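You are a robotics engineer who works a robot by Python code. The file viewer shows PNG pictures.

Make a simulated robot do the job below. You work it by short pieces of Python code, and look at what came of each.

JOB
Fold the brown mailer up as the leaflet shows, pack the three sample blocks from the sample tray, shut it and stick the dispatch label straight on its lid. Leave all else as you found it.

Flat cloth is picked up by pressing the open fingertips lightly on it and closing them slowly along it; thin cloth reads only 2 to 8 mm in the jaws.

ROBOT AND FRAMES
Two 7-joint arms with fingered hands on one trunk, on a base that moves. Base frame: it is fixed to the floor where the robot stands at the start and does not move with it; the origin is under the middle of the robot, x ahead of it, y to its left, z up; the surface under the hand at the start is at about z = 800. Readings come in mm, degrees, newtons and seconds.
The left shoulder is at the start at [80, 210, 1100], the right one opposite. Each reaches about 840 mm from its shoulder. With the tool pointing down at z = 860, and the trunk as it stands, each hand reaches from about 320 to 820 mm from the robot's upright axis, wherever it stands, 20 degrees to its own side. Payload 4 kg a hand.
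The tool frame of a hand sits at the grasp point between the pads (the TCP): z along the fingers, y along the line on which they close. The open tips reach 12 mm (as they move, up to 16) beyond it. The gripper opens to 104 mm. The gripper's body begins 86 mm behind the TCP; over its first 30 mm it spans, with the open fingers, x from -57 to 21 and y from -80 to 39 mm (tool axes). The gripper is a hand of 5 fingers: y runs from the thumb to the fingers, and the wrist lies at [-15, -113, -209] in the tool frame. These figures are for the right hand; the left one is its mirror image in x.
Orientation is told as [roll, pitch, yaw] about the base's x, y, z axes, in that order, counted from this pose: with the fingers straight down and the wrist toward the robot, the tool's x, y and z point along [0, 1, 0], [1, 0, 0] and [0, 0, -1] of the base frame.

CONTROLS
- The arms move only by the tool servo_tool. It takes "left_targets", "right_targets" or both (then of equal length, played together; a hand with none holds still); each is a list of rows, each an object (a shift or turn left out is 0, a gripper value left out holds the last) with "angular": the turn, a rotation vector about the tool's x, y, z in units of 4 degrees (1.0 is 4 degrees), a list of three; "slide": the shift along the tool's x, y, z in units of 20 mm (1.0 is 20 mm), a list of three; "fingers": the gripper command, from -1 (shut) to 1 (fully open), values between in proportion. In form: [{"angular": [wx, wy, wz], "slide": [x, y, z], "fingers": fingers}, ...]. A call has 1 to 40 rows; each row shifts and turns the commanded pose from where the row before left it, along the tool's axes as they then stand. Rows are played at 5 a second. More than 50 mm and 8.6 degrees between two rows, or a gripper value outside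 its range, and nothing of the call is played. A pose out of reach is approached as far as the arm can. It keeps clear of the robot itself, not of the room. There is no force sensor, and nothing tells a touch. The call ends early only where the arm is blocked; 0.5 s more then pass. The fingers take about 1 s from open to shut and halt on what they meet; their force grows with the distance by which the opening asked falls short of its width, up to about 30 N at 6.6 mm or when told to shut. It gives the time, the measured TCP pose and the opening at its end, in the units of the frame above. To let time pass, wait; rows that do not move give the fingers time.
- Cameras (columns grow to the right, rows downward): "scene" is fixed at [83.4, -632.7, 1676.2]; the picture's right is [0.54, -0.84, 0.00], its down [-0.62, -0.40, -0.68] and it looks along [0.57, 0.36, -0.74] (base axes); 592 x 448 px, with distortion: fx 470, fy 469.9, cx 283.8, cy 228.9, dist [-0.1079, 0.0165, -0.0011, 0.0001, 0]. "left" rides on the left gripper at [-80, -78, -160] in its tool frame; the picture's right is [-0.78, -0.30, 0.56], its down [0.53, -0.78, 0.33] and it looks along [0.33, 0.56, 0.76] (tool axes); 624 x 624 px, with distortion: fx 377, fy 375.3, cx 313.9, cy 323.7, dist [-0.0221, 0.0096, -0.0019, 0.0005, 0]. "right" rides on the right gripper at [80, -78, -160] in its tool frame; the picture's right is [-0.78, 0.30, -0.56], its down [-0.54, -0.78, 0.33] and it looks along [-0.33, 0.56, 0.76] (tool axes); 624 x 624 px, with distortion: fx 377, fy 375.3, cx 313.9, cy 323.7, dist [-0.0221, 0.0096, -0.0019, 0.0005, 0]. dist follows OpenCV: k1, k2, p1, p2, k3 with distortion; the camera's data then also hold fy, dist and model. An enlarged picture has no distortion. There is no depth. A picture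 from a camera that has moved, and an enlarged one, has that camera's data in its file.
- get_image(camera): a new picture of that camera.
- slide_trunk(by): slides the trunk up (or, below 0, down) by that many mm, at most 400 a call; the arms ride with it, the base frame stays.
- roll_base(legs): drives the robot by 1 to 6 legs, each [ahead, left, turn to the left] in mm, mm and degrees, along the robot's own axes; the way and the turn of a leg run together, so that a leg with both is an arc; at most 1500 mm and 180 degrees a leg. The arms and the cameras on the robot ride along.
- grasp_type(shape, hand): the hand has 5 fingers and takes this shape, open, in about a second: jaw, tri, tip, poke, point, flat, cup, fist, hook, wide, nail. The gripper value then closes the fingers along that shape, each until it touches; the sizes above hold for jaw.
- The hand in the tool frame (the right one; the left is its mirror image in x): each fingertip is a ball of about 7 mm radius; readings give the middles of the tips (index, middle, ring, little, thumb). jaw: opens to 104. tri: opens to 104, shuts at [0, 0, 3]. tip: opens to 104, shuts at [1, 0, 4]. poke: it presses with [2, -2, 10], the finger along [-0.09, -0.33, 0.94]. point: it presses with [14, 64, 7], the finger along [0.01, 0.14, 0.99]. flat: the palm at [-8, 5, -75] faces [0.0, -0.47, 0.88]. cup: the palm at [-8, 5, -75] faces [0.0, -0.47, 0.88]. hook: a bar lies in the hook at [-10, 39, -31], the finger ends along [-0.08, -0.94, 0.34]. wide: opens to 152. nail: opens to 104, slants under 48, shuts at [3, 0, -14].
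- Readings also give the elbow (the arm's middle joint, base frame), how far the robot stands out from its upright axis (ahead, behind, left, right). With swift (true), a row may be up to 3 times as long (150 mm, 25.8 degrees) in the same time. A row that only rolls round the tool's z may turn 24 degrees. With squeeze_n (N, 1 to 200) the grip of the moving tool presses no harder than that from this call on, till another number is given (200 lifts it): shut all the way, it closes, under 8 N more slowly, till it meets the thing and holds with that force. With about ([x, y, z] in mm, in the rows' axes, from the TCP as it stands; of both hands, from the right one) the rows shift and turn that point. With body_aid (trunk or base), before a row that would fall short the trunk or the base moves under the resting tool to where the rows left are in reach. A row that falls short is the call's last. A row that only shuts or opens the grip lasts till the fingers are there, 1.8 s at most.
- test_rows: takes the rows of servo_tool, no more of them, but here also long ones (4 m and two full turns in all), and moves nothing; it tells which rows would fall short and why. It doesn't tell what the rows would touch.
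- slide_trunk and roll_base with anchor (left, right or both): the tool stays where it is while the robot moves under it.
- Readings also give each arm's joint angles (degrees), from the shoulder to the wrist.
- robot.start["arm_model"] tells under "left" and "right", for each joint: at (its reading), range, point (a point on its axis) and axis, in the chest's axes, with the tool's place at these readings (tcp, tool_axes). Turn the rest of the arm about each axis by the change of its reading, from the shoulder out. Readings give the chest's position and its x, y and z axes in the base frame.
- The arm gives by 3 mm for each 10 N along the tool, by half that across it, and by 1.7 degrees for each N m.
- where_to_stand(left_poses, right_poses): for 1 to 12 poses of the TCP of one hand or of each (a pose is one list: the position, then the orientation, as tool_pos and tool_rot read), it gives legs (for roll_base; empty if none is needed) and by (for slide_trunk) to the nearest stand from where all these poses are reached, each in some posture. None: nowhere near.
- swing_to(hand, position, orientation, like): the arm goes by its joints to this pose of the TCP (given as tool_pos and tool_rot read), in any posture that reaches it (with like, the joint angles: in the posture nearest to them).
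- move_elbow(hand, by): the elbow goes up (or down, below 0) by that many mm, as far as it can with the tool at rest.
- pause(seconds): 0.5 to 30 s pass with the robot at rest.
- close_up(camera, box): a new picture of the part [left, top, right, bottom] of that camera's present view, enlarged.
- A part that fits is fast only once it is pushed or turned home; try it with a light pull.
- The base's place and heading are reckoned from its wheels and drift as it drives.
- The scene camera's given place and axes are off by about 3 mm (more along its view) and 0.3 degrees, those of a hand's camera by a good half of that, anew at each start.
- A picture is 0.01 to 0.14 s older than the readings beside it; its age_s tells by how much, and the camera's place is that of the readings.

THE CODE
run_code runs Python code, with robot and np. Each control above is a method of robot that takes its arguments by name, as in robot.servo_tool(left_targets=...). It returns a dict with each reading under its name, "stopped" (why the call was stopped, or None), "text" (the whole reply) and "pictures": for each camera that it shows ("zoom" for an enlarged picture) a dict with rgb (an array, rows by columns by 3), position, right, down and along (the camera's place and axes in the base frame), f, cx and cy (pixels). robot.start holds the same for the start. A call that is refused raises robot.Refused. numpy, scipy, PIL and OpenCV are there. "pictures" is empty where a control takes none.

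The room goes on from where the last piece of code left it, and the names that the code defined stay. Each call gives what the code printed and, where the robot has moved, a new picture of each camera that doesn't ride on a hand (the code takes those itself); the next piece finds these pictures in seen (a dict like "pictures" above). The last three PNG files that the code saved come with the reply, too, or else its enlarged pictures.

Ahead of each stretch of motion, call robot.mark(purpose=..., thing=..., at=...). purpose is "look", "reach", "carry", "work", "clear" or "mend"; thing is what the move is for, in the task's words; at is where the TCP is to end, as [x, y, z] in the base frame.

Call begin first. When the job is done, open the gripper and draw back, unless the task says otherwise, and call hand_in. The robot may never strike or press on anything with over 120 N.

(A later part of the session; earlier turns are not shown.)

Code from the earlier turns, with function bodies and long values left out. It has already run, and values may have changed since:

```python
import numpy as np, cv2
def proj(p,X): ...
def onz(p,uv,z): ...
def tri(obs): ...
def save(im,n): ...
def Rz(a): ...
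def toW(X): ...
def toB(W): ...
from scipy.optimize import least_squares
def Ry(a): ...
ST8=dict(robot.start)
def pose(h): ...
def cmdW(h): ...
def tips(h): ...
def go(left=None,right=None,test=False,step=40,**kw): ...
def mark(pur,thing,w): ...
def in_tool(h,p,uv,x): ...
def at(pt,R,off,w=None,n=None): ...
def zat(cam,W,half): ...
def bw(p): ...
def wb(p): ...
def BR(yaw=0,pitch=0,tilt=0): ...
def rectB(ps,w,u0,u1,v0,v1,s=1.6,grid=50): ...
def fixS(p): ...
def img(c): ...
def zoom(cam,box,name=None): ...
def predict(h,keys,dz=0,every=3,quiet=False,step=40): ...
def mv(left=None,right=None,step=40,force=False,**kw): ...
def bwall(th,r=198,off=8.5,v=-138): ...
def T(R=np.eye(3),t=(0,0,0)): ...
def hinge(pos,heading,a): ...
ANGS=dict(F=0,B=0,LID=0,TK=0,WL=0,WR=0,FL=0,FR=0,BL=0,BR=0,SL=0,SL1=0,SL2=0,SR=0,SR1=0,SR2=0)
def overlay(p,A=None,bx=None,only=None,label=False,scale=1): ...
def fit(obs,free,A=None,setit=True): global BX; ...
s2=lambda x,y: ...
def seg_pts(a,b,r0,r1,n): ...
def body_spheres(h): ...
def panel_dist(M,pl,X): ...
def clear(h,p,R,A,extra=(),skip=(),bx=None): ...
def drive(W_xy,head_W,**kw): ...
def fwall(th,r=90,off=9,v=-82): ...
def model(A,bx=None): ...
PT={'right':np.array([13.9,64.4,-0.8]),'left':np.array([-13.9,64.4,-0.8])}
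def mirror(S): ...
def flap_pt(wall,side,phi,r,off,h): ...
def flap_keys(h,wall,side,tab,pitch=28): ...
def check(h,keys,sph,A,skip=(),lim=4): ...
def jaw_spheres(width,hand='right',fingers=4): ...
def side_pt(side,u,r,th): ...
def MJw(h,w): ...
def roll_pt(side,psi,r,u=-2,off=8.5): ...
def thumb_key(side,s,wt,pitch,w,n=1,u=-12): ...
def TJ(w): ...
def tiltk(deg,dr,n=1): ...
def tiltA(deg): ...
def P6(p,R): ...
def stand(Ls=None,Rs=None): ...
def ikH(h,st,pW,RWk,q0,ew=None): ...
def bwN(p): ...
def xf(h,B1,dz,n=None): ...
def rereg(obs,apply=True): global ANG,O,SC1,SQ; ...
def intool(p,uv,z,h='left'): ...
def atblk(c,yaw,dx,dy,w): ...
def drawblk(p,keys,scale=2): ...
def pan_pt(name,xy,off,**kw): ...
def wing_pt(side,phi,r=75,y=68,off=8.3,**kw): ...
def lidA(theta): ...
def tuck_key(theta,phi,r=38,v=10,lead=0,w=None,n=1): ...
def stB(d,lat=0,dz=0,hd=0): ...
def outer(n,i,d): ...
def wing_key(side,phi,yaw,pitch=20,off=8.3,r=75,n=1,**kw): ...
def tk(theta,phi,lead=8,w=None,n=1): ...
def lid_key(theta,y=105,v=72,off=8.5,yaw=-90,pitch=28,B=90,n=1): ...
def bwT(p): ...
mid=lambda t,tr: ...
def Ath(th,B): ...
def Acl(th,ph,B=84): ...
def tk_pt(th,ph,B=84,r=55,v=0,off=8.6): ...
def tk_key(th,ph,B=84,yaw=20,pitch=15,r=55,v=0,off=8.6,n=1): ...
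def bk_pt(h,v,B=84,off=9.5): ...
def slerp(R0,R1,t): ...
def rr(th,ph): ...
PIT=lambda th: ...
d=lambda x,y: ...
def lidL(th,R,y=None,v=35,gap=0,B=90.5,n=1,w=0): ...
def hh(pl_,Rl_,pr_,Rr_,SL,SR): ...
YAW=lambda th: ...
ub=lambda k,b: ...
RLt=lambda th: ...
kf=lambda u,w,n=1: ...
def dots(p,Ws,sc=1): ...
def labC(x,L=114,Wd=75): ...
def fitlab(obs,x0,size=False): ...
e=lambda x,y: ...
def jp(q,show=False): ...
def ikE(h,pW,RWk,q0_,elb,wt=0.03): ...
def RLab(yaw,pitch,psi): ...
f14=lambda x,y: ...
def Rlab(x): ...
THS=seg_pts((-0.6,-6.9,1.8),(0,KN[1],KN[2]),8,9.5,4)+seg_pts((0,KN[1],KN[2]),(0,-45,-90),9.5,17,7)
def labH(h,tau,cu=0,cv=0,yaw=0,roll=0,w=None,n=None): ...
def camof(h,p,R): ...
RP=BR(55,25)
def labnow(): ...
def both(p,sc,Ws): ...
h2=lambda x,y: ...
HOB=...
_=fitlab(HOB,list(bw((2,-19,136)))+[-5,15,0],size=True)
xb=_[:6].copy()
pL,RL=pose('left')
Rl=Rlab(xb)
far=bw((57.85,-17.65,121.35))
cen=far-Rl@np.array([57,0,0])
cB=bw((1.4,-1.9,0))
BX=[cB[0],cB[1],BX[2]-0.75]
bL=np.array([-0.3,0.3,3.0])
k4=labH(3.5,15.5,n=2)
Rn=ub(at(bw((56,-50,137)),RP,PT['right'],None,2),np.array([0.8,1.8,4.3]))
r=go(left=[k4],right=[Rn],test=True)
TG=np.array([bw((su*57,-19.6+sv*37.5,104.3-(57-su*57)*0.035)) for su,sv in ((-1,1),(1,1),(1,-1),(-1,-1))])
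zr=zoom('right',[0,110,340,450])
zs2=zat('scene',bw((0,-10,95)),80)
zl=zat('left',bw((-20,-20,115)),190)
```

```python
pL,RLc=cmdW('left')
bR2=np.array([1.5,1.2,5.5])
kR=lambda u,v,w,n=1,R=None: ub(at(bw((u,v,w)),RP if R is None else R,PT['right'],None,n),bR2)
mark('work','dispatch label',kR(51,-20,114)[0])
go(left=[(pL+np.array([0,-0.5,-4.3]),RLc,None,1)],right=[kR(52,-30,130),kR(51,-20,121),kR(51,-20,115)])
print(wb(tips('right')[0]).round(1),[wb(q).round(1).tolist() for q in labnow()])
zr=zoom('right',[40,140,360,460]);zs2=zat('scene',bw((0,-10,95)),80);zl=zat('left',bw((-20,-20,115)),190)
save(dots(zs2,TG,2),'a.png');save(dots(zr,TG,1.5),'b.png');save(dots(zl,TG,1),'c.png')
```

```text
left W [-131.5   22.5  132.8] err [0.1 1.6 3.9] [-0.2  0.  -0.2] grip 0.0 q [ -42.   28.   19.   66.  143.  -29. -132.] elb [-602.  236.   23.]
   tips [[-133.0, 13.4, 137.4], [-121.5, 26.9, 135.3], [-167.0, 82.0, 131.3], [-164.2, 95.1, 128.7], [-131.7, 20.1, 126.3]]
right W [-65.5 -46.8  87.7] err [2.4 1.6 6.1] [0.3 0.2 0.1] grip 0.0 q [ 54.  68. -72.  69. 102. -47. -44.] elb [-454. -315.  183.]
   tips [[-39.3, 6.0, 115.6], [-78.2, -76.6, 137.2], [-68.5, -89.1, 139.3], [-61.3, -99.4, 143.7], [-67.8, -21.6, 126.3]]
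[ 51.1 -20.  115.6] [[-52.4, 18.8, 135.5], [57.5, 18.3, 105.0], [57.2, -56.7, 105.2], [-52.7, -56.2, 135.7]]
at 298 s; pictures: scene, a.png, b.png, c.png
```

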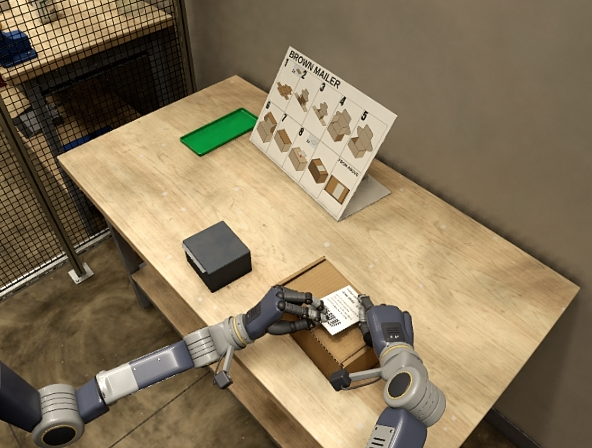

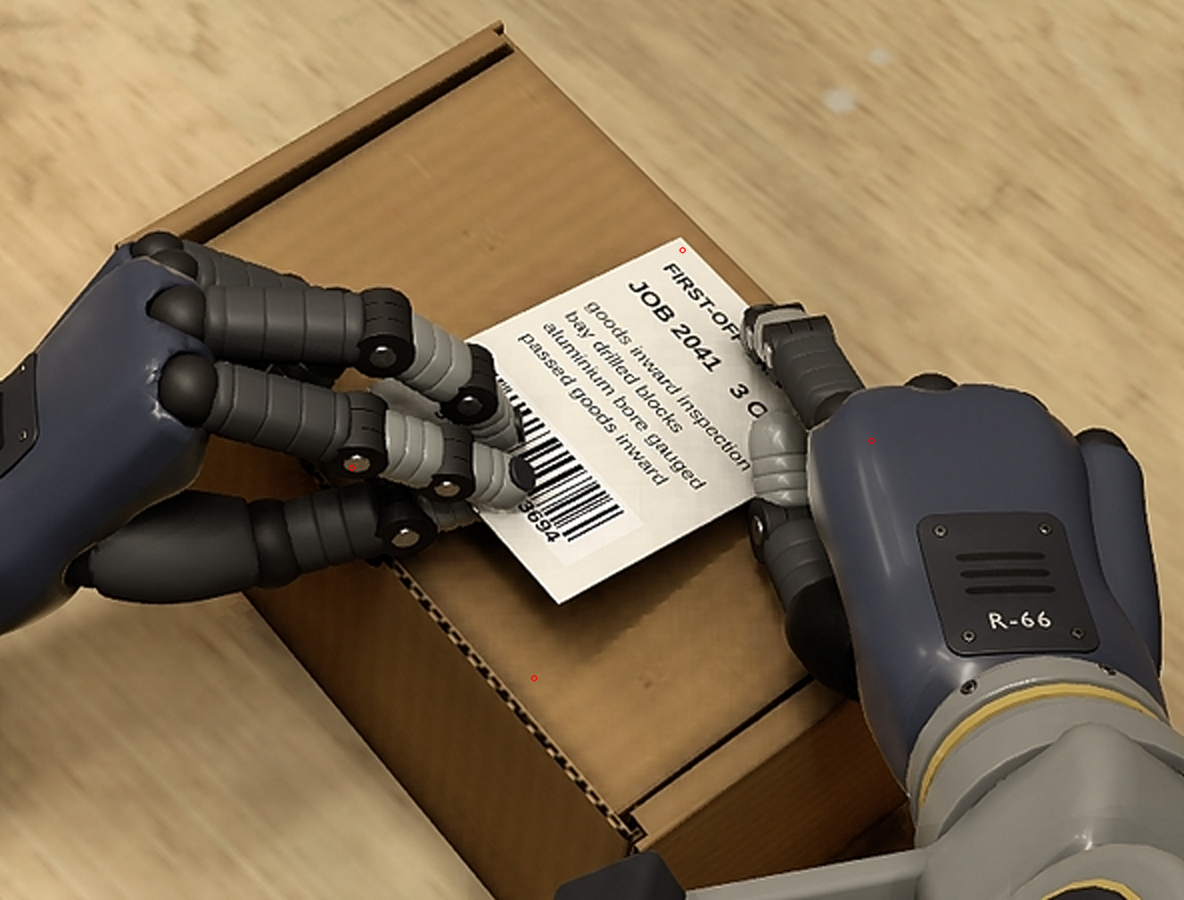

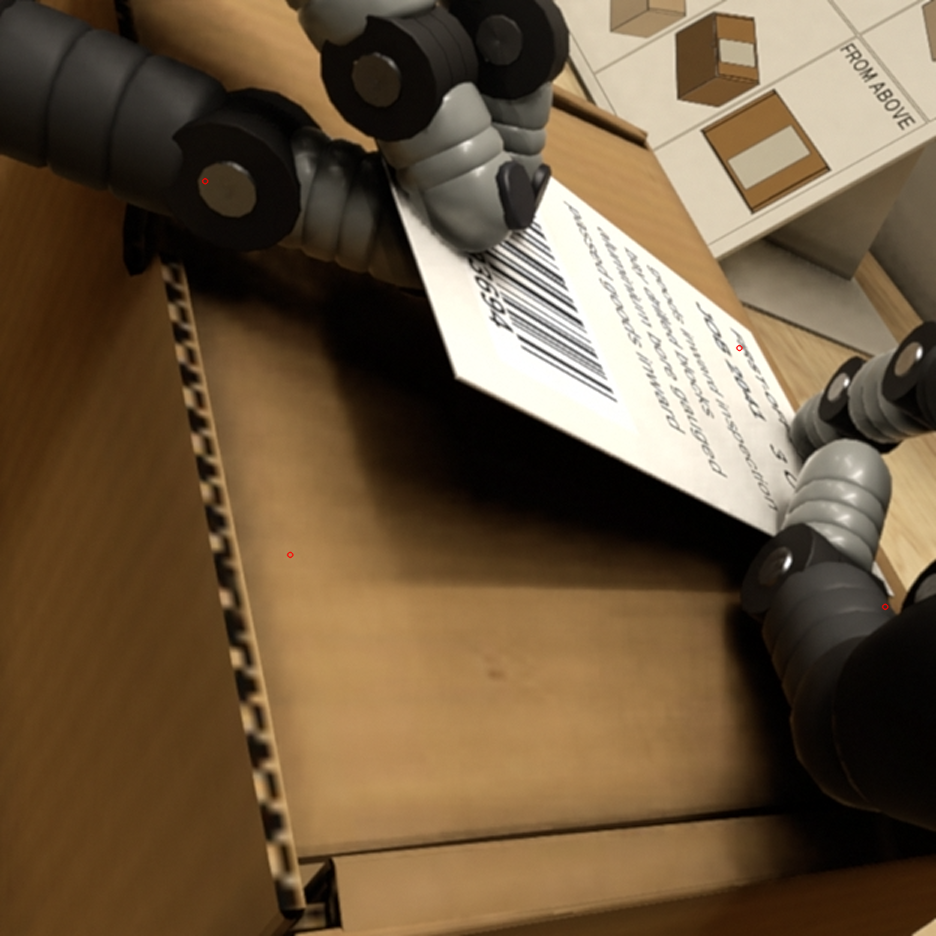

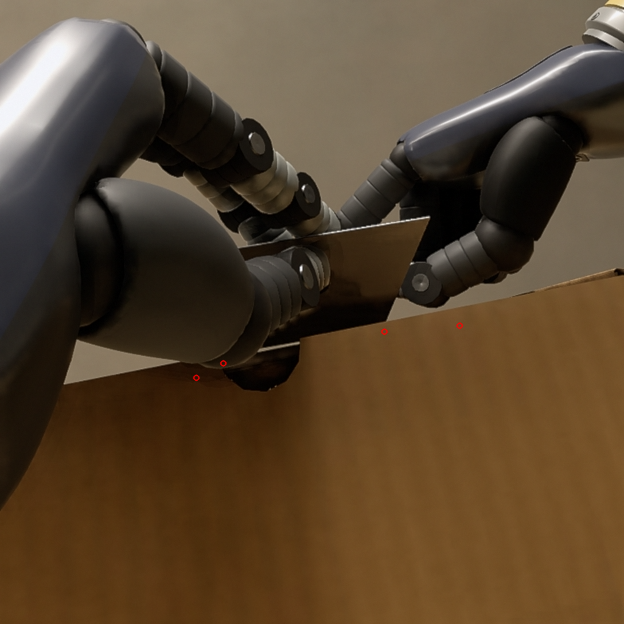

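```python
pL,RLc=cmdW('left');bu=Rz(BX[2])@np.array([1,0,0.]);bv=Rz(BX[2])@np.array([0,1,0.]);up=np.array([0,0,1.])
KLo=[(pL+up*3,RLc,10,2),(pL+up*3-bu*9,RLc,12,1),(pL+up*2-bu*20+bv*3,RLc,14,1),(pL+up*3-bu*42+bv*12,RLc,16,1)]
r=go(left=KLo,test=True);assert 'every row is in reach' in r['text']
mark('clear','dispatch label',KLo[-1][0])
go(left=KLo)
print(wb(tips('right')[0]).round(1))
zr=zoom('right',[40,140,360,460]);zs2=zat('scene',bw((0,-10,95)),80);zl=zat('left',bw((-20,-20,115)),150)
save(dots(zs2,TG,2),'a.png');save(dots(zr,TG,1.5),'b.png');save(dots(zl,TG,1),'c.png')
```

```text
5 rows: every row is in reach
left fingertips at the last pose, as now bent (base frame): [[470.0, -421.0, 939.0], [485.0, -410.0, 937.0], [456.0, -345.0, 934.0], [463.0, -334.0, 931.0], [473.0, -414.0, 928.0]]
left W [-173.4   37.2  134. ] err [-1.3 -0.1  2.1] [-0.2  0.  -0. ] grip 16.8 q [ -45.   19.   20.   77.  144.  -26. -131.] elb [-642.  254.    9.]
   tips [[-171.7, 29.3, 150.4], [-162.0, 41.8, 146.5], [-203.0, 91.7, 129.9], [-201.6, 104.3, 126.8], [-175.7, 34.3, 117.8]]
[ 48.6 -20.4 111.5]
at 299 s; pictures: scene, a.png, b.png, c.png
```

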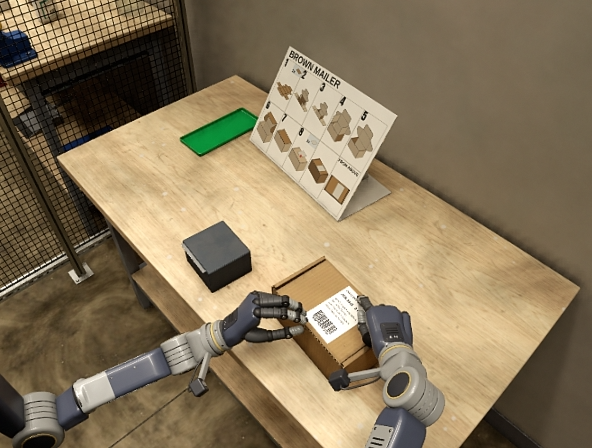

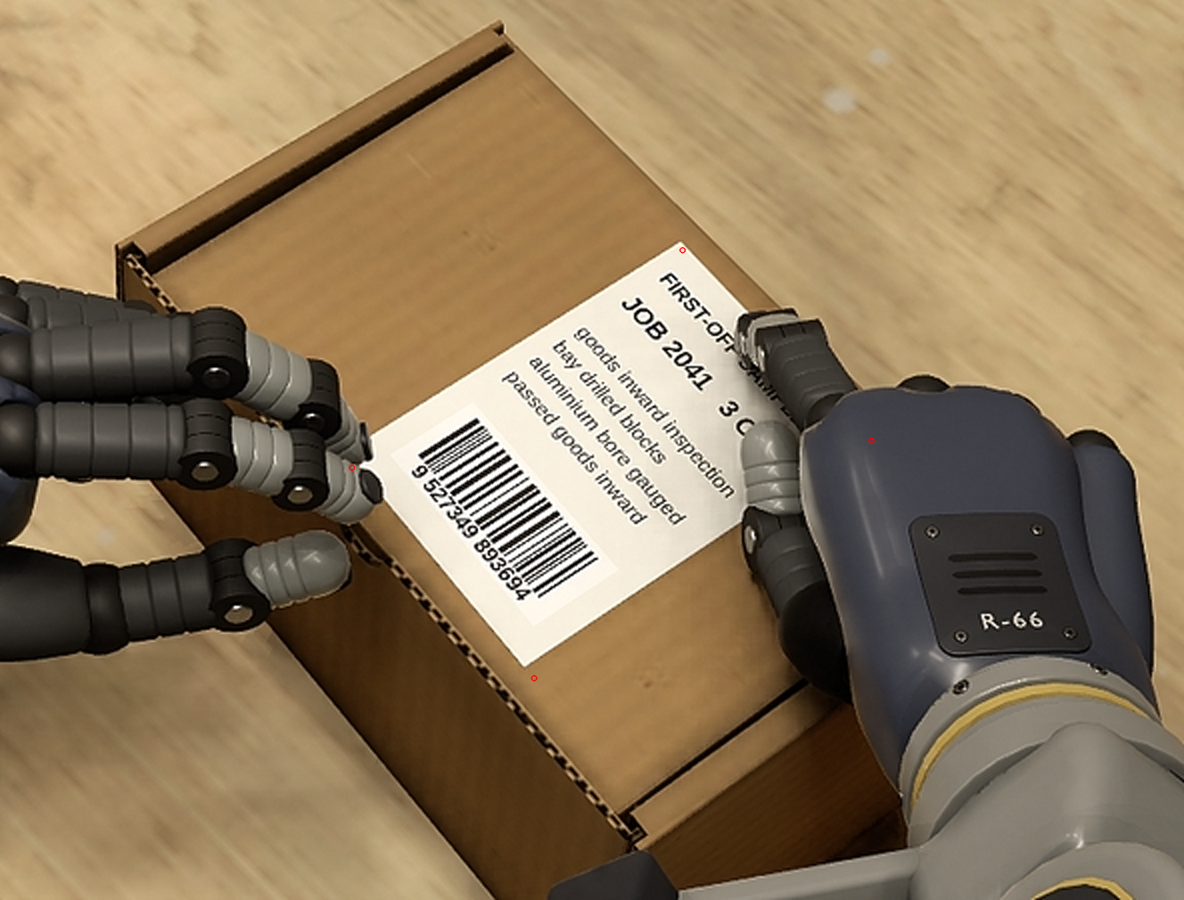

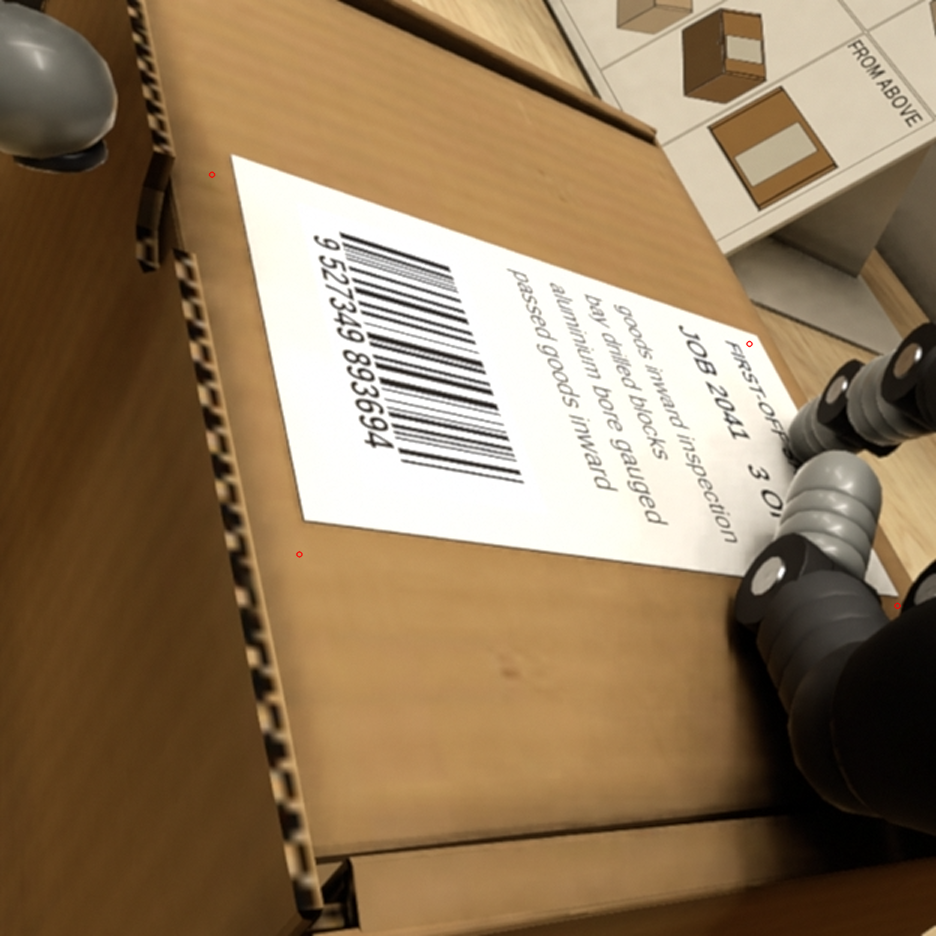

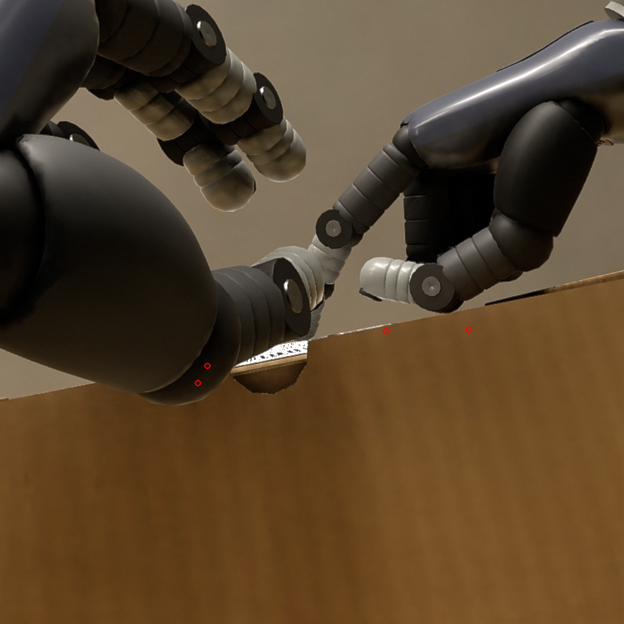

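```python
r=tri([(zs2,h2(525,666)),(zr,d(303,520))]);print('front right',wb(toW(r[0])).round(1),r[1])
r=tri([(zs2,h2(681,242)),(zr,d(757,335))]);print('far left',wb(toW(r[0])).round(1),r[1])
r=tri([(zs2,h2(387,563)),(zr,d(176,256))]);print('notch R',wb(toW(r[0])).round(1),r[1])
r=tri([(zs2,h2(515,51)),(zr,d(659,146))]);print('lid back L',wb(toW(r[0])).round(1),r[1])
def onlid(p,uv,w0,sl):
    z=900.
    for i in range(5):
        q=wb(toW(onz(p,uv,z))[0]);z=800+w0+sl*q[0]
    return q
for w0,sl in ((104,0.02),(103.5,0.03),(104.5,0.015)):
    Q=[onlid(zr,d(*b),w0,sl) for b in ((232,155),(757,335),(897,597),(303,520))]
    S=[onlid(zs2,h2(*b),w0,sl) for b in ((372,432),(681,242),(742,522),(525,666))]
    ang=lambda a,b: round(np.degrees(np.arctan2(b[1]-a[1],b[0]-a[0])),2)
    print([q.round(1)[:2].tolist() for q in Q],ang(Q[0],Q[1]),ang(Q[3],Q[2]),ang(Q[3],Q[0])-90,ang(Q[2],Q[1])-90,'centre',np.mean(Q,0).round(1))
    print('   scene',[q.round(1)[:2].tolist() for q in S],ang(S[0],S[1]),ang(S[3],S[2]))
    E=[onlid(zs2,h2(*b),w0,sl) for b in ((155,277),(515,51),(621,811),(800,681))];print('   lid edges',[q.round(1)[:2].tolist() for q in E],ang(E[0],E[1]),ang(E[2],E[3]))
```

```text
front right [-57.7 -54.6 103.5] [0.3 0.3]
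far left [ 57.3  18.6 106.8] [0.4 0.4]
notch R [-67.6 -11.8 104.6] [0.8 0.8]
lid back L [ 63.8  97.6 105.8] [0.8 0.8]
[[-54.5, 20.9], [60.7, 21.2], [57.1, -55.7], [-57.0, -53.9]] 0.1 -0.89 -1.8799999999999955 -2.6299999999999955 centre [  1.6 -16.9 104. ]
   scene [[-47.2, 22.0], [58.0, 19.7], [13.1, -55.6], [-57.7, -54.2]] -1.28 -1.12
   lid edges [[-65.0, 96.0], [63.4, 98.3], [-63.5, -97.9], [-5.3, -97.8]] 1.04 0.1
[[-53.9, 22.7], [60.5, 21.0], [57.0, -55.8], [-56.4, -52.9]] -0.87 -1.43 -1.8700000000000045 -2.5900000000000034 centre [  1.8 -16.3 103.6]
   scene [[-46.8, 22.5], [57.9, 19.7], [13.3, -55.5], [-57.3, -53.8]] -1.56 -1.34
   lid edges [[-64.5, 96.6], [63.4, 98.2], [-63.1, -97.5], [-5.0, -97.6]] 0.71 -0.09
[[-55.0, 19.6], [60.3, 20.8], [56.8, -55.9], [-57.4, -54.7]] 0.59 -0.63 -1.8799999999999955 -2.6500000000000057 centre [  1.2 -17.5 104.5]
   scene [[-47.5, 21.7], [57.9, 19.6], [12.9, -55.8], [-58.0, -54.5]] -1.14 -1.01
   lid edges [[-65.3, 95.5], [63.3, 98.2], [-63.8, -98.1], [-5.5, -97.9]] 1.2 0.19
at 299 s; pictures: none, as the robot has not moved
```

```python
surf=lambda u:105.1+0.029*u
RP2=BR(55,14)
def kP(u,v,h,n=1,R=None): return kR(u,v,surf(u)+6+h,n,RP2 if R is None else R)
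pL,RLc=cmdW('left')
KLa=[(np.array([-225,110,165]),RLc,50),(np.array([-275,215,175]),RLc,80)]
KP=[kP(49,-20,-4,1,RP),kP(49,-20,-4,2,RP),kP(45,-20,9,1,slerp(RP,RP2,0.4)),kP(6,-19,11,1),kP(2,-18,3,1),kP(2,-18,-4.5,1),kP(2,-18,-4.5,2)]
print(predict('right',KP,every=5),predict('left',KLa,every=5))
r=go(left=KLa,right=KP,test=True);assert 'every row is in reach' in r['text']
mark('work','dispatch label',KP[-1][0])
go(left=KLa,right=KP)
print(wb(tips('right')[0]).round(1),ST8['right_fingertips'][0])
zr=zoom('right',[60,160,380,480]);zs2=zat('scene',bw((0,-10,95)),80)
save(dots(zs2,TG,2),'a.png');save(dots(zr,TG,1.5),'b.png')
```

```text
4 [-116.  -45.  100.] err 0.0 [ 57.  77. -78.  80.  94. -51. -25.] elb [-459. -336.  224.] wr [-210. -176.  276.]
8 [-120.  -44.   85.] err 0.0 [ 58.  75. -79.  81.  93. -50. -26.] elb [-464. -337.  215.] wr [-214. -175.  260.]
4 [-258.  180.  172.] err 0.0 [-28.  -0.  20. 105. 118. -32. -91.] elb [-723.  309.   -3.] wr [-438.  315.   91.]
5 [-275.  215.  175.] err 0.0 [-25.  -3.  24. 107. 116. -38. -85.] elb [-737.  310.   -2.] wr [-455.  350.   95.]
[] []
9 rows: every row is in reach
left fingertips at the last pose, as now bent (base frame): [[423.0, -222.0, 994.0], [436.0, -212.0, 990.0], [409.0, -152.0, 974.0], [414.0, -141.0, 971.0], [420.0, -216.0, 962.0]]
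right fingertips at the last pose, as now bent (base frame): [[548.0, -457.0, 903.0], [493.0, -522.0, 943.0], [499.0, -536.0, 946.0], [504.0, -548.0, 951.0], [514.0, -475.0, 921.0]]
left W [-276.4  215.1  179.1] err [-1.4  0.1  4.1] [-0.2 -0.  -0. ] grip 79.2 q [-21.  -3.  21. 108. 116. -38. -85.] elb [-737.  310.    1.]
   tips [[-266.8, 210.1, 225.6], [-255.4, 222.9, 220.9], [-304.8, 269.5, 175.0], [-304.4, 281.1, 172.0], [-286.7, 209.7, 133.4]]
right W [-118.4  -42.    86.9] err [1.5 2.1 2.1] [ 0.4 -0.1  0.2] grip 0.0 q [ 58.  76. -80.  82.  94. -49. -25.] elb [-461. -338.  225.]
   tips [[-89.9, 13.3, 102.5], [-125.1, -64.1, 141.3], [-115.2, -76.3, 144.1], [-107.6, -86.0, 149.0], [-117.4, -13.6, 120.1]]
[  0.  -18.1 102.5] [14.7, 62.4, -0.1]
at 302 s; pictures: scene, a.png, b.png
```

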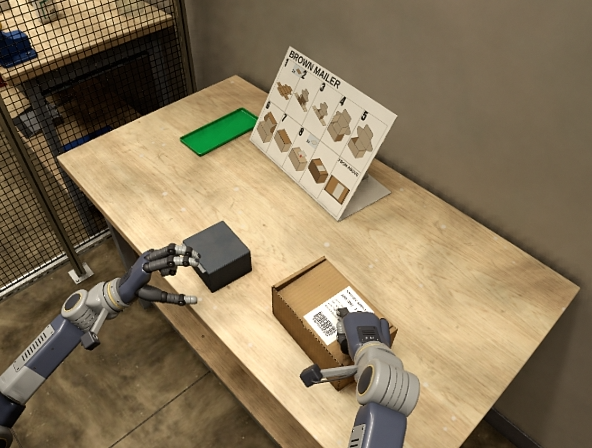

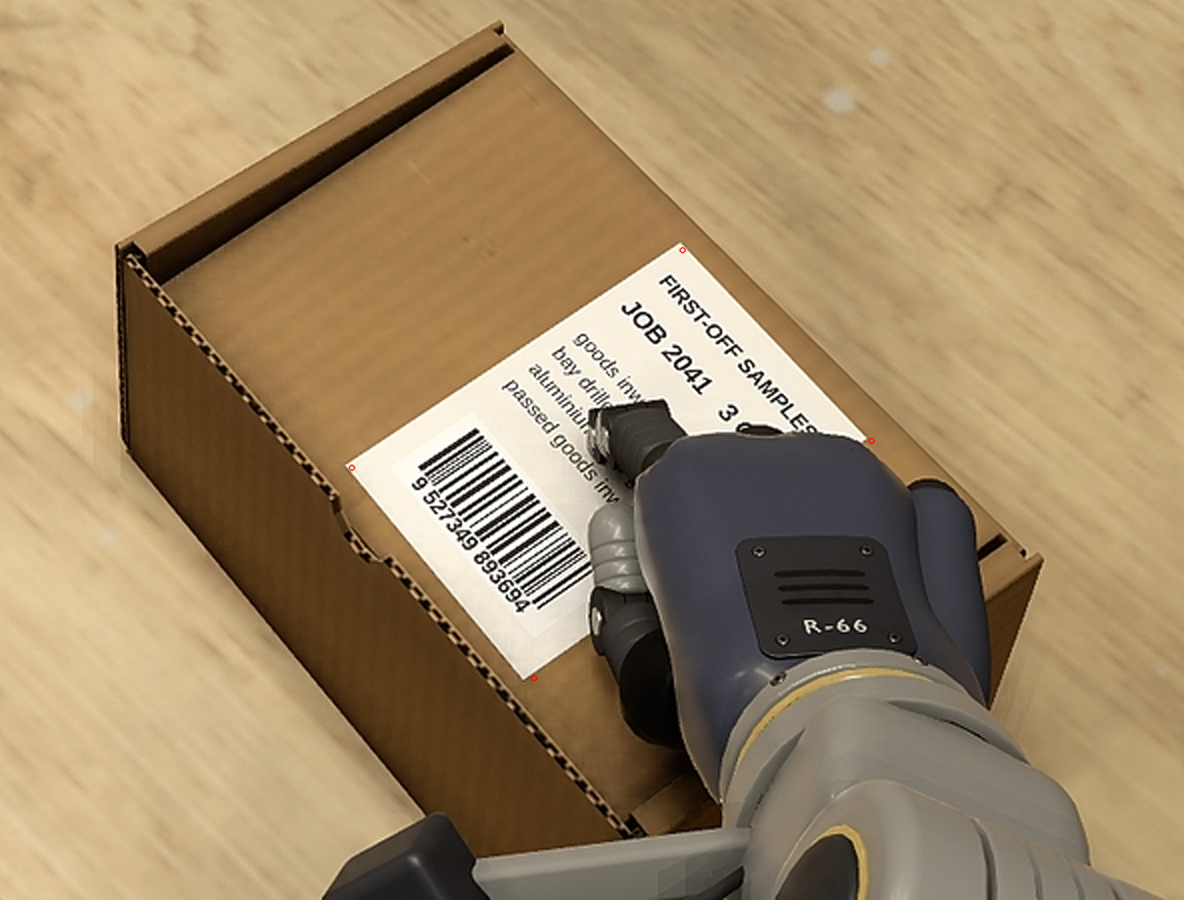

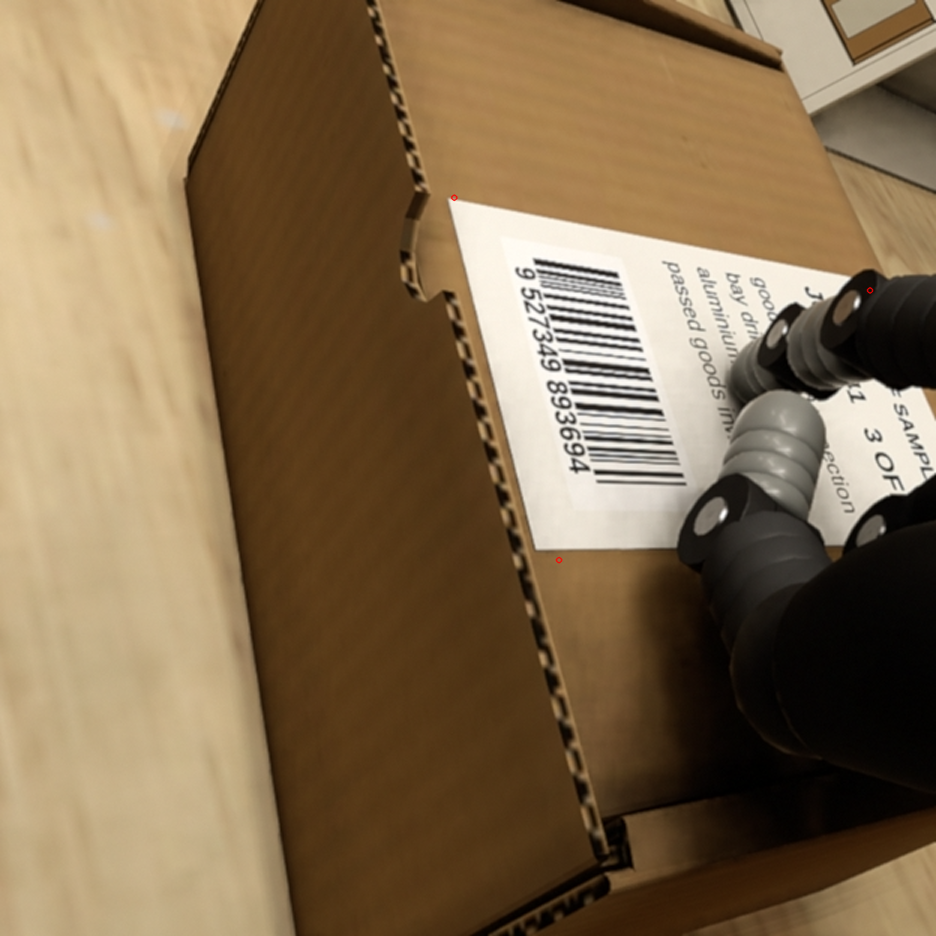

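```python
KP=[kP(1,-18,6,1),kP(-20,-18,14,1),kP(-40,-18,12,1)]
mark('work','dispatch label',KP[-1][0])
mv(right=KP)
print(wb(tips('right')[0]).round(1),ST8['right_fingertips'][0])
zr=zat('right',bw((-50,0,100)),150);zs2=zat('scene',bw((0,-10,95)),80)
save(dots(zs2,TG,2),'a.png');save(dots(zr,TG,1.5),'b.png')
```

```text
right W [-161.7  -37.2  103.9] err [-0.1  2.4  3.8] [0.1 0.1 0.1] grip 0.0 q [ 64.  78. -82.  93.  92. -49. -17.] elb [-482. -357.  232.]
   tips [[-133.0, 17.3, 119.2], [-168.3, -59.0, 158.5], [-158.5, -71.3, 161.3], [-150.8, -81.0, 166.2], [-159.2, -7.5, 138.3]]
[-43.3 -18.7 119.2] [14.2, 61.9, -0.3]
at 303 s; pictures: scene, a.png, b.png
```

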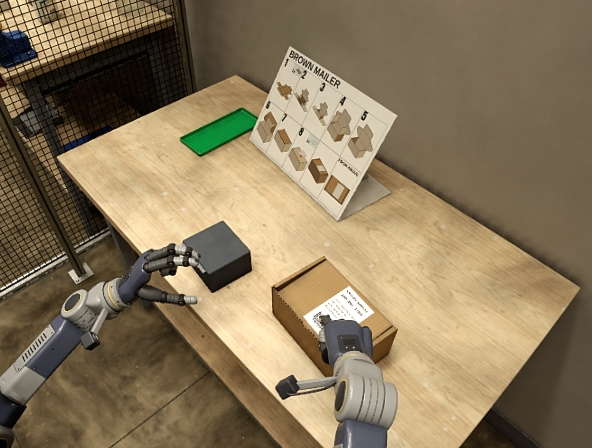

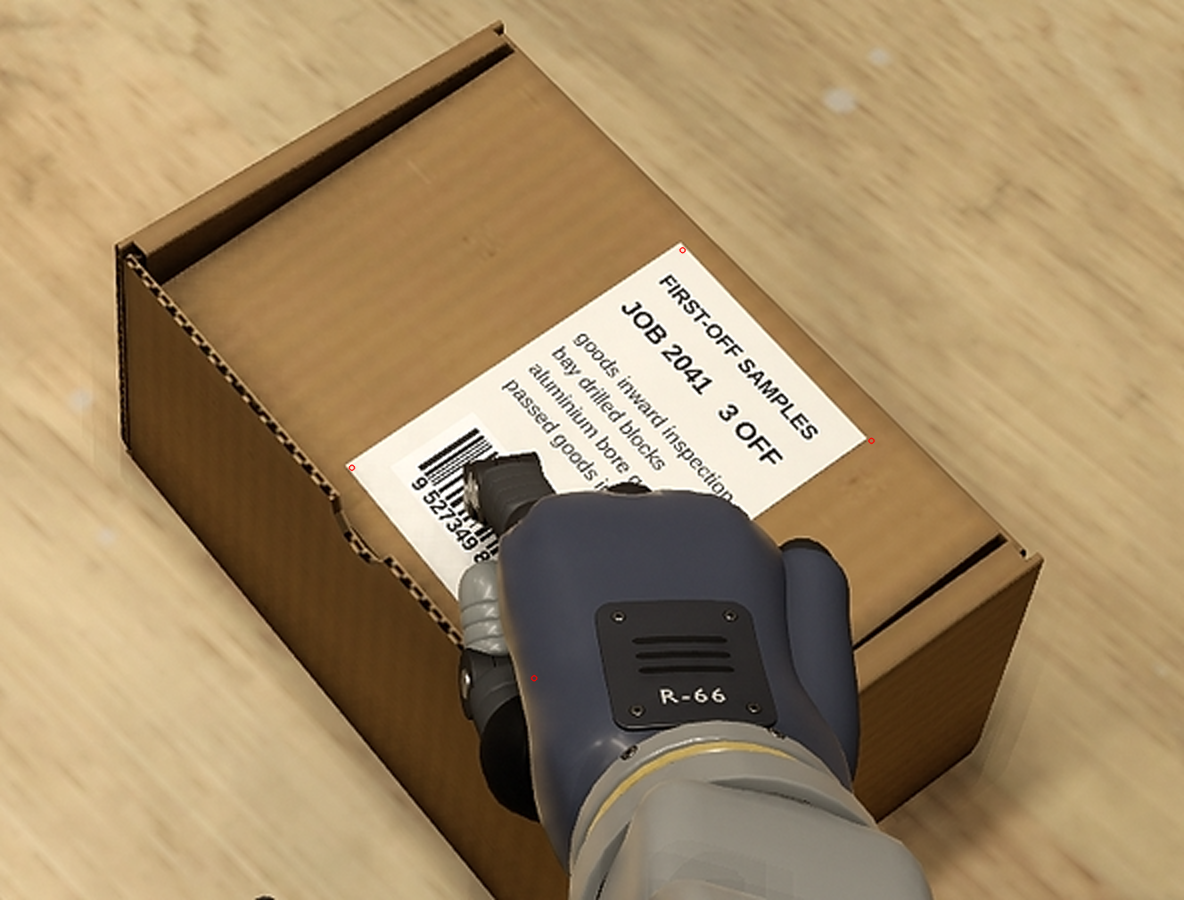

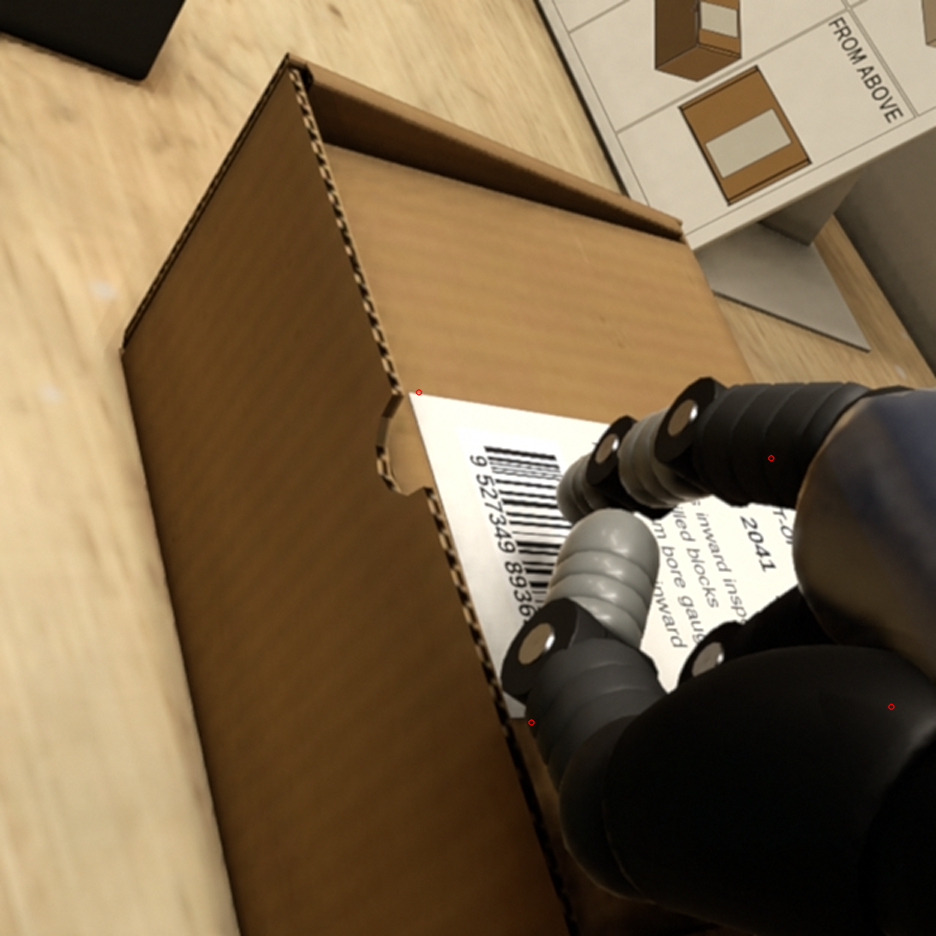

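```python
for nm,a,b in (('label front left',(346,465),(410,392)),('notch L',(337,497),(400,393)),('notch R',(387,562),(431,490)),('L wall front',(118,245),(289,54)),('L wall back',(502,23),(682,222)),('lid back L',(515,51),(685,239))):
    r=tri([(zs2,h2(*a)),(zr,d(*b))]);print(nm,wb(toW(r[0])).round(1),r[1])
```

```text
label front left [-56.3  20.7  97.2] [0.2 0.2]
notch L [-68.   10.1 106.6] [0. 0.]
notch R [-69.4 -13.1 107.6] [0.3 0.3]
L wall front [-68.1 108.1 106.7] [0.6 0.6]
L wall back [ 66.4 107.2 106.8] [0.5 0.5]
lid back L [ 62.   97.1 107.6] [0.2 0.2]
at 303 s; pictures: none, as the robot has not moved
```

```python
surf=lambda u:101.9+0.084*u
def kQ(u,v,h,n=1): return kR(u+2.5,v,surf(u)+7+3.4+h,n,RP2)   # h: fingertip over the label, below 0 pressed
KP=[kQ(-42,-18,3),kQ(-42,-18,-3.5),kQ(-42,-18,-3.5,2),kQ(-42,-12,-3,2)]
mark('work','dispatch label',KP[-1][0])
mv(right=KP)
print(wb(tips('right')[0]).round(1),ST8['right_fingertips'][0])
zr=zat('right',bw((-50,0,100)),150);zs3=zat('scene',bw((0,-10,95)),80)
save(dots(zs3,TG,2),'a.png');save(dots(zr,TG,1.5),'b.png')
```

```text
right W [-160.5  -31.7   89.1] err [-0.   2.   5.2] [0.1 0.1 0.1] grip 0.0 q [ 63.  76. -83.  92.  90. -48. -17.] elb [-483. -352.  223.]
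   tips [[-130.5, 23.0, 104.3], [-167.1, -53.6, 143.7], [-157.2, -65.8, 146.4], [-149.6, -75.5, 151.4], [-158.0, -2.1, 123.5]]
[-41.4 -12.7 104.3] [13.3, 62.9, 0.1]
at 305 s; pictures: scene, a.png, b.png
```

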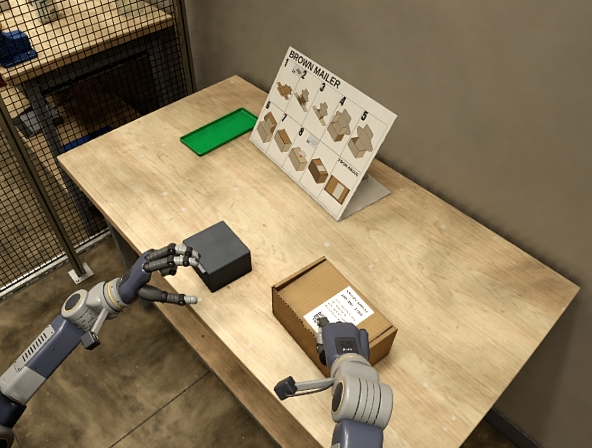

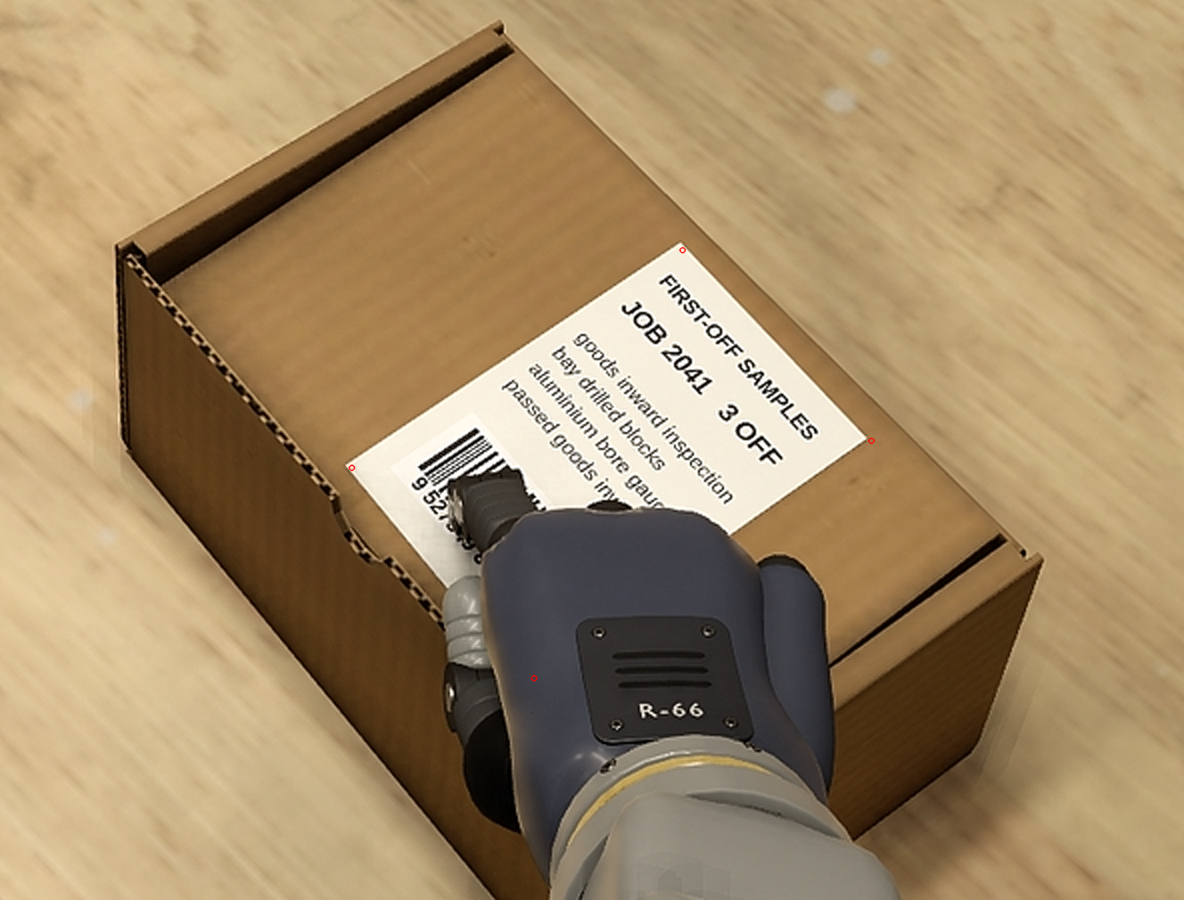

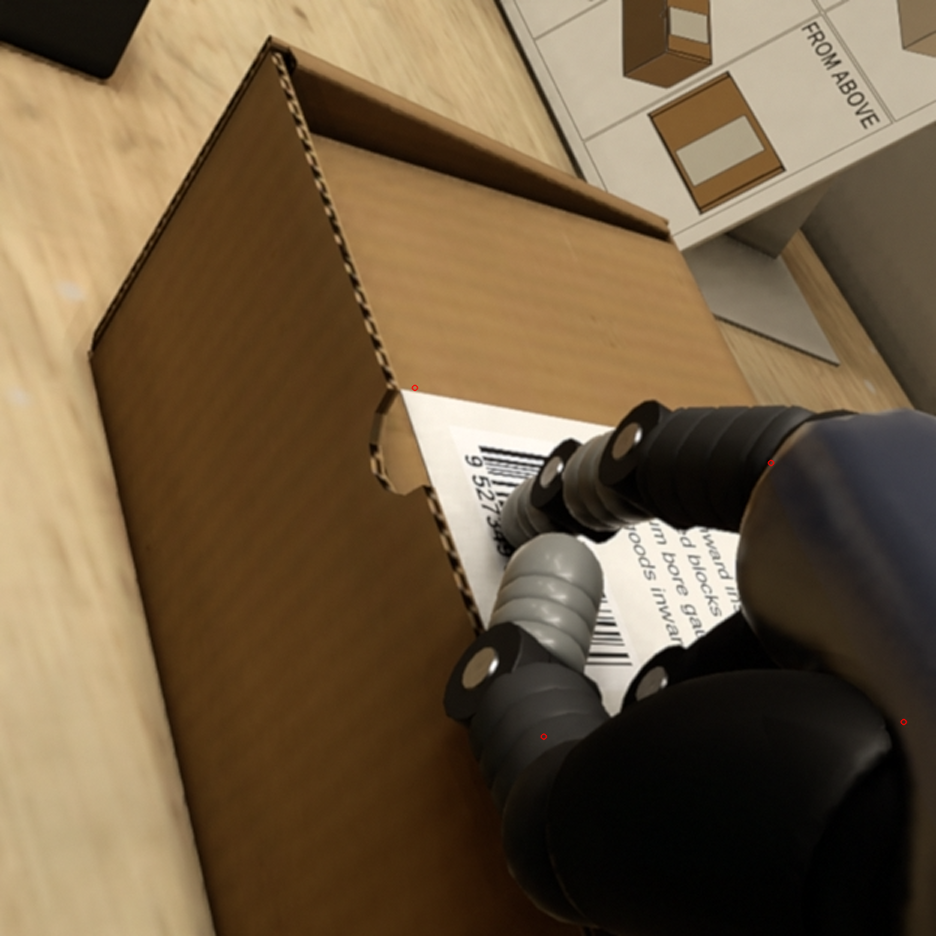

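```python
KP=[kQ(-42,-10,-5.5),kQ(-42,-2,-5.5),kQ(-42,7,-5.5)]
mark('work','dispatch label',KP[-1][0])
mv(right=KP)
print(wb(tips('right')[0]).round(1),ST8['right_fingertips'][0])
zr=zat('right',bw((-50,0,100)),150);zs3=zat('scene',bw((0,-10,95)),80)
save(dots(zs3,TG,2),'a.png');save(dots(zr,TG,1.5),'b.png')
```

```text
right W [-157.7  -12.    86.1] err [0.8 2.8 4.7] [0.2 0.1 0.1] grip 0.0 q [ 60.  76. -84.  92.  87. -46. -14.] elb [-474. -349.  221.]
   tips [[-127.6, 42.7, 101.4], [-164.3, -33.9, 140.6], [-154.4, -46.2, 143.4], [-146.8, -55.9, 148.3], [-155.2, 17.6, 120.5]]
[-40.7   7.1 101.4] [13.3, 62.9, 0.1]
at 306 s; pictures: scene, a.png, b.png
```

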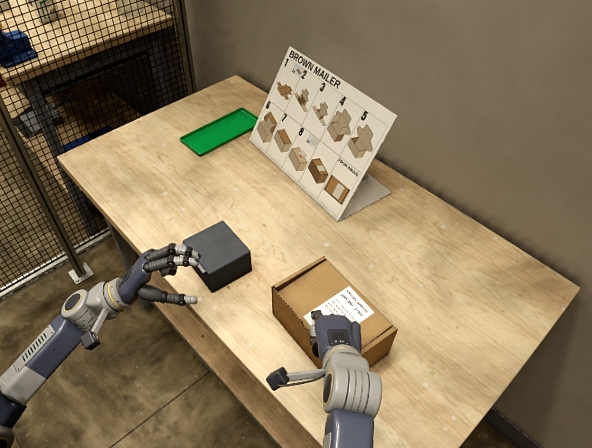

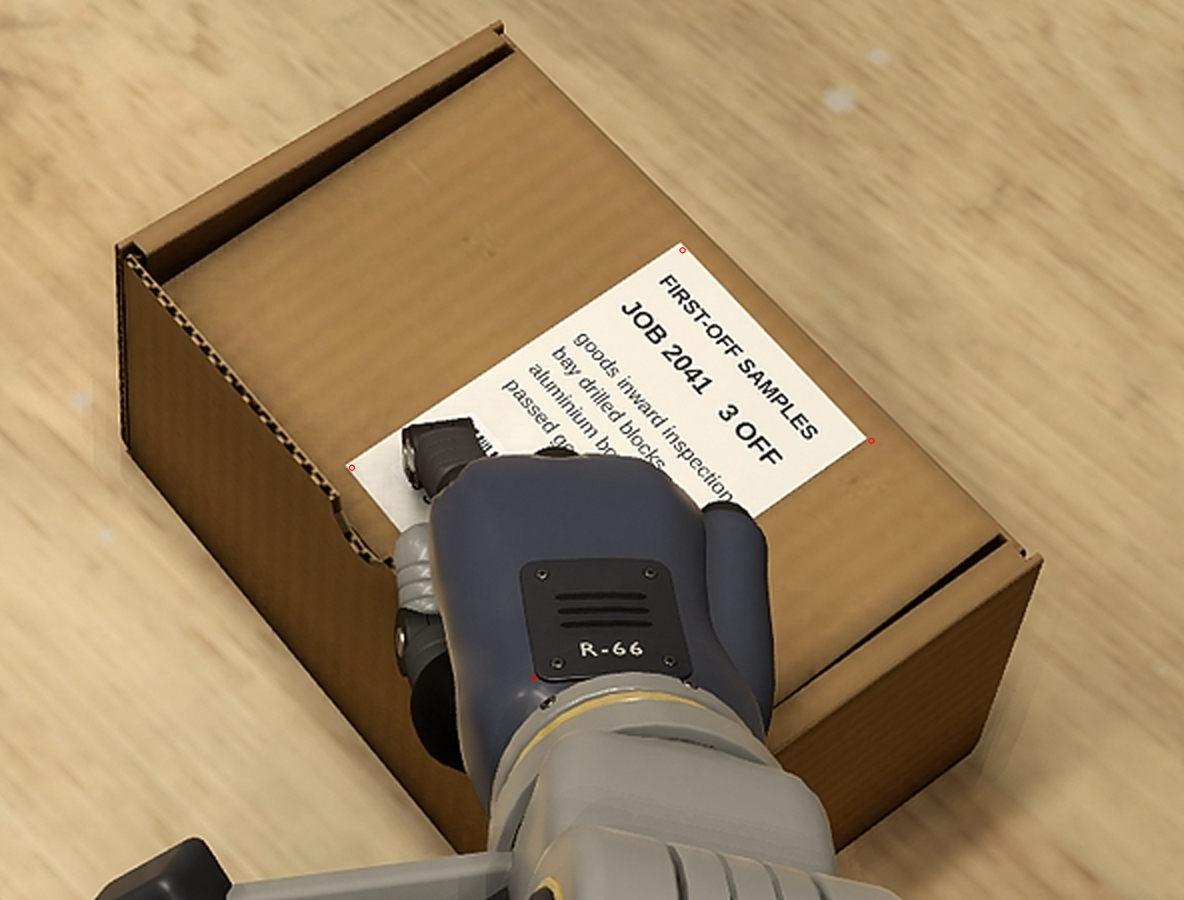

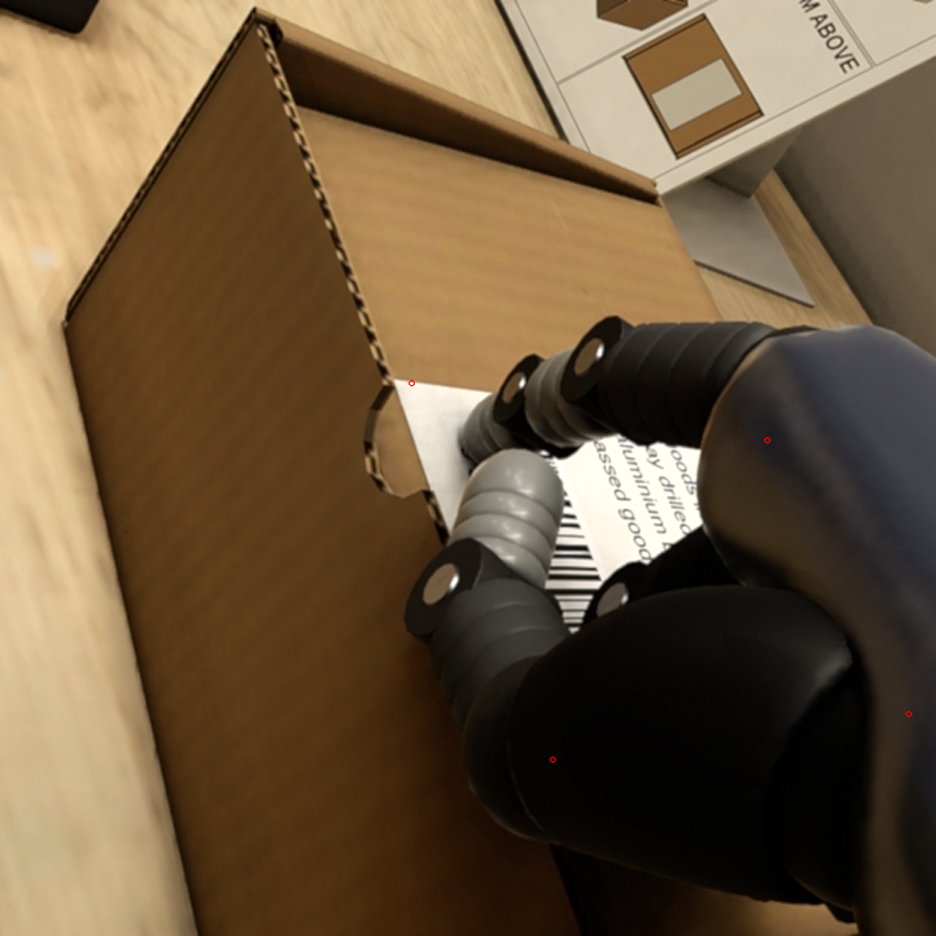

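```python
PTS=[((-68.1,108.1,106.7),(255,10)),((-68,10.1,106.6),(392,381)),((-69.4,-13.1,107.6),(428,490)),((66.4,107.2,106.8),(656,182)),((62,97.1,107.6),(660,203)),((-56.3,20.7,97.2),(394,379))]
def f(x): return np.concatenate([(proj(zr,toB(bw(np.array(P)-x)))[0]-d(*uv)) for P,uv in PTS])
s=least_squares(f,[0,0,0.]);print('camera is really off its reading by',s.x.round(1),'res px',np.hypot(*s.fun.reshape(-1,2).T).round(1))
tp=tips('right')[0];zt=zat('right',tp,35);zl=zat('left',tp,40)
im=dots(zt,[tp,tp-[0,0,7],bw((wb(tp)[0],wb(tp)[1],surf(wb(tp)[0])))]);save(im,'a.png')
```

```text
camera is really off its reading by [-1.3 -2.7  2.1] res px [0.5 1.7 1.  1.7 0.7 1.2]
at 306 s; pictures: a.png
```

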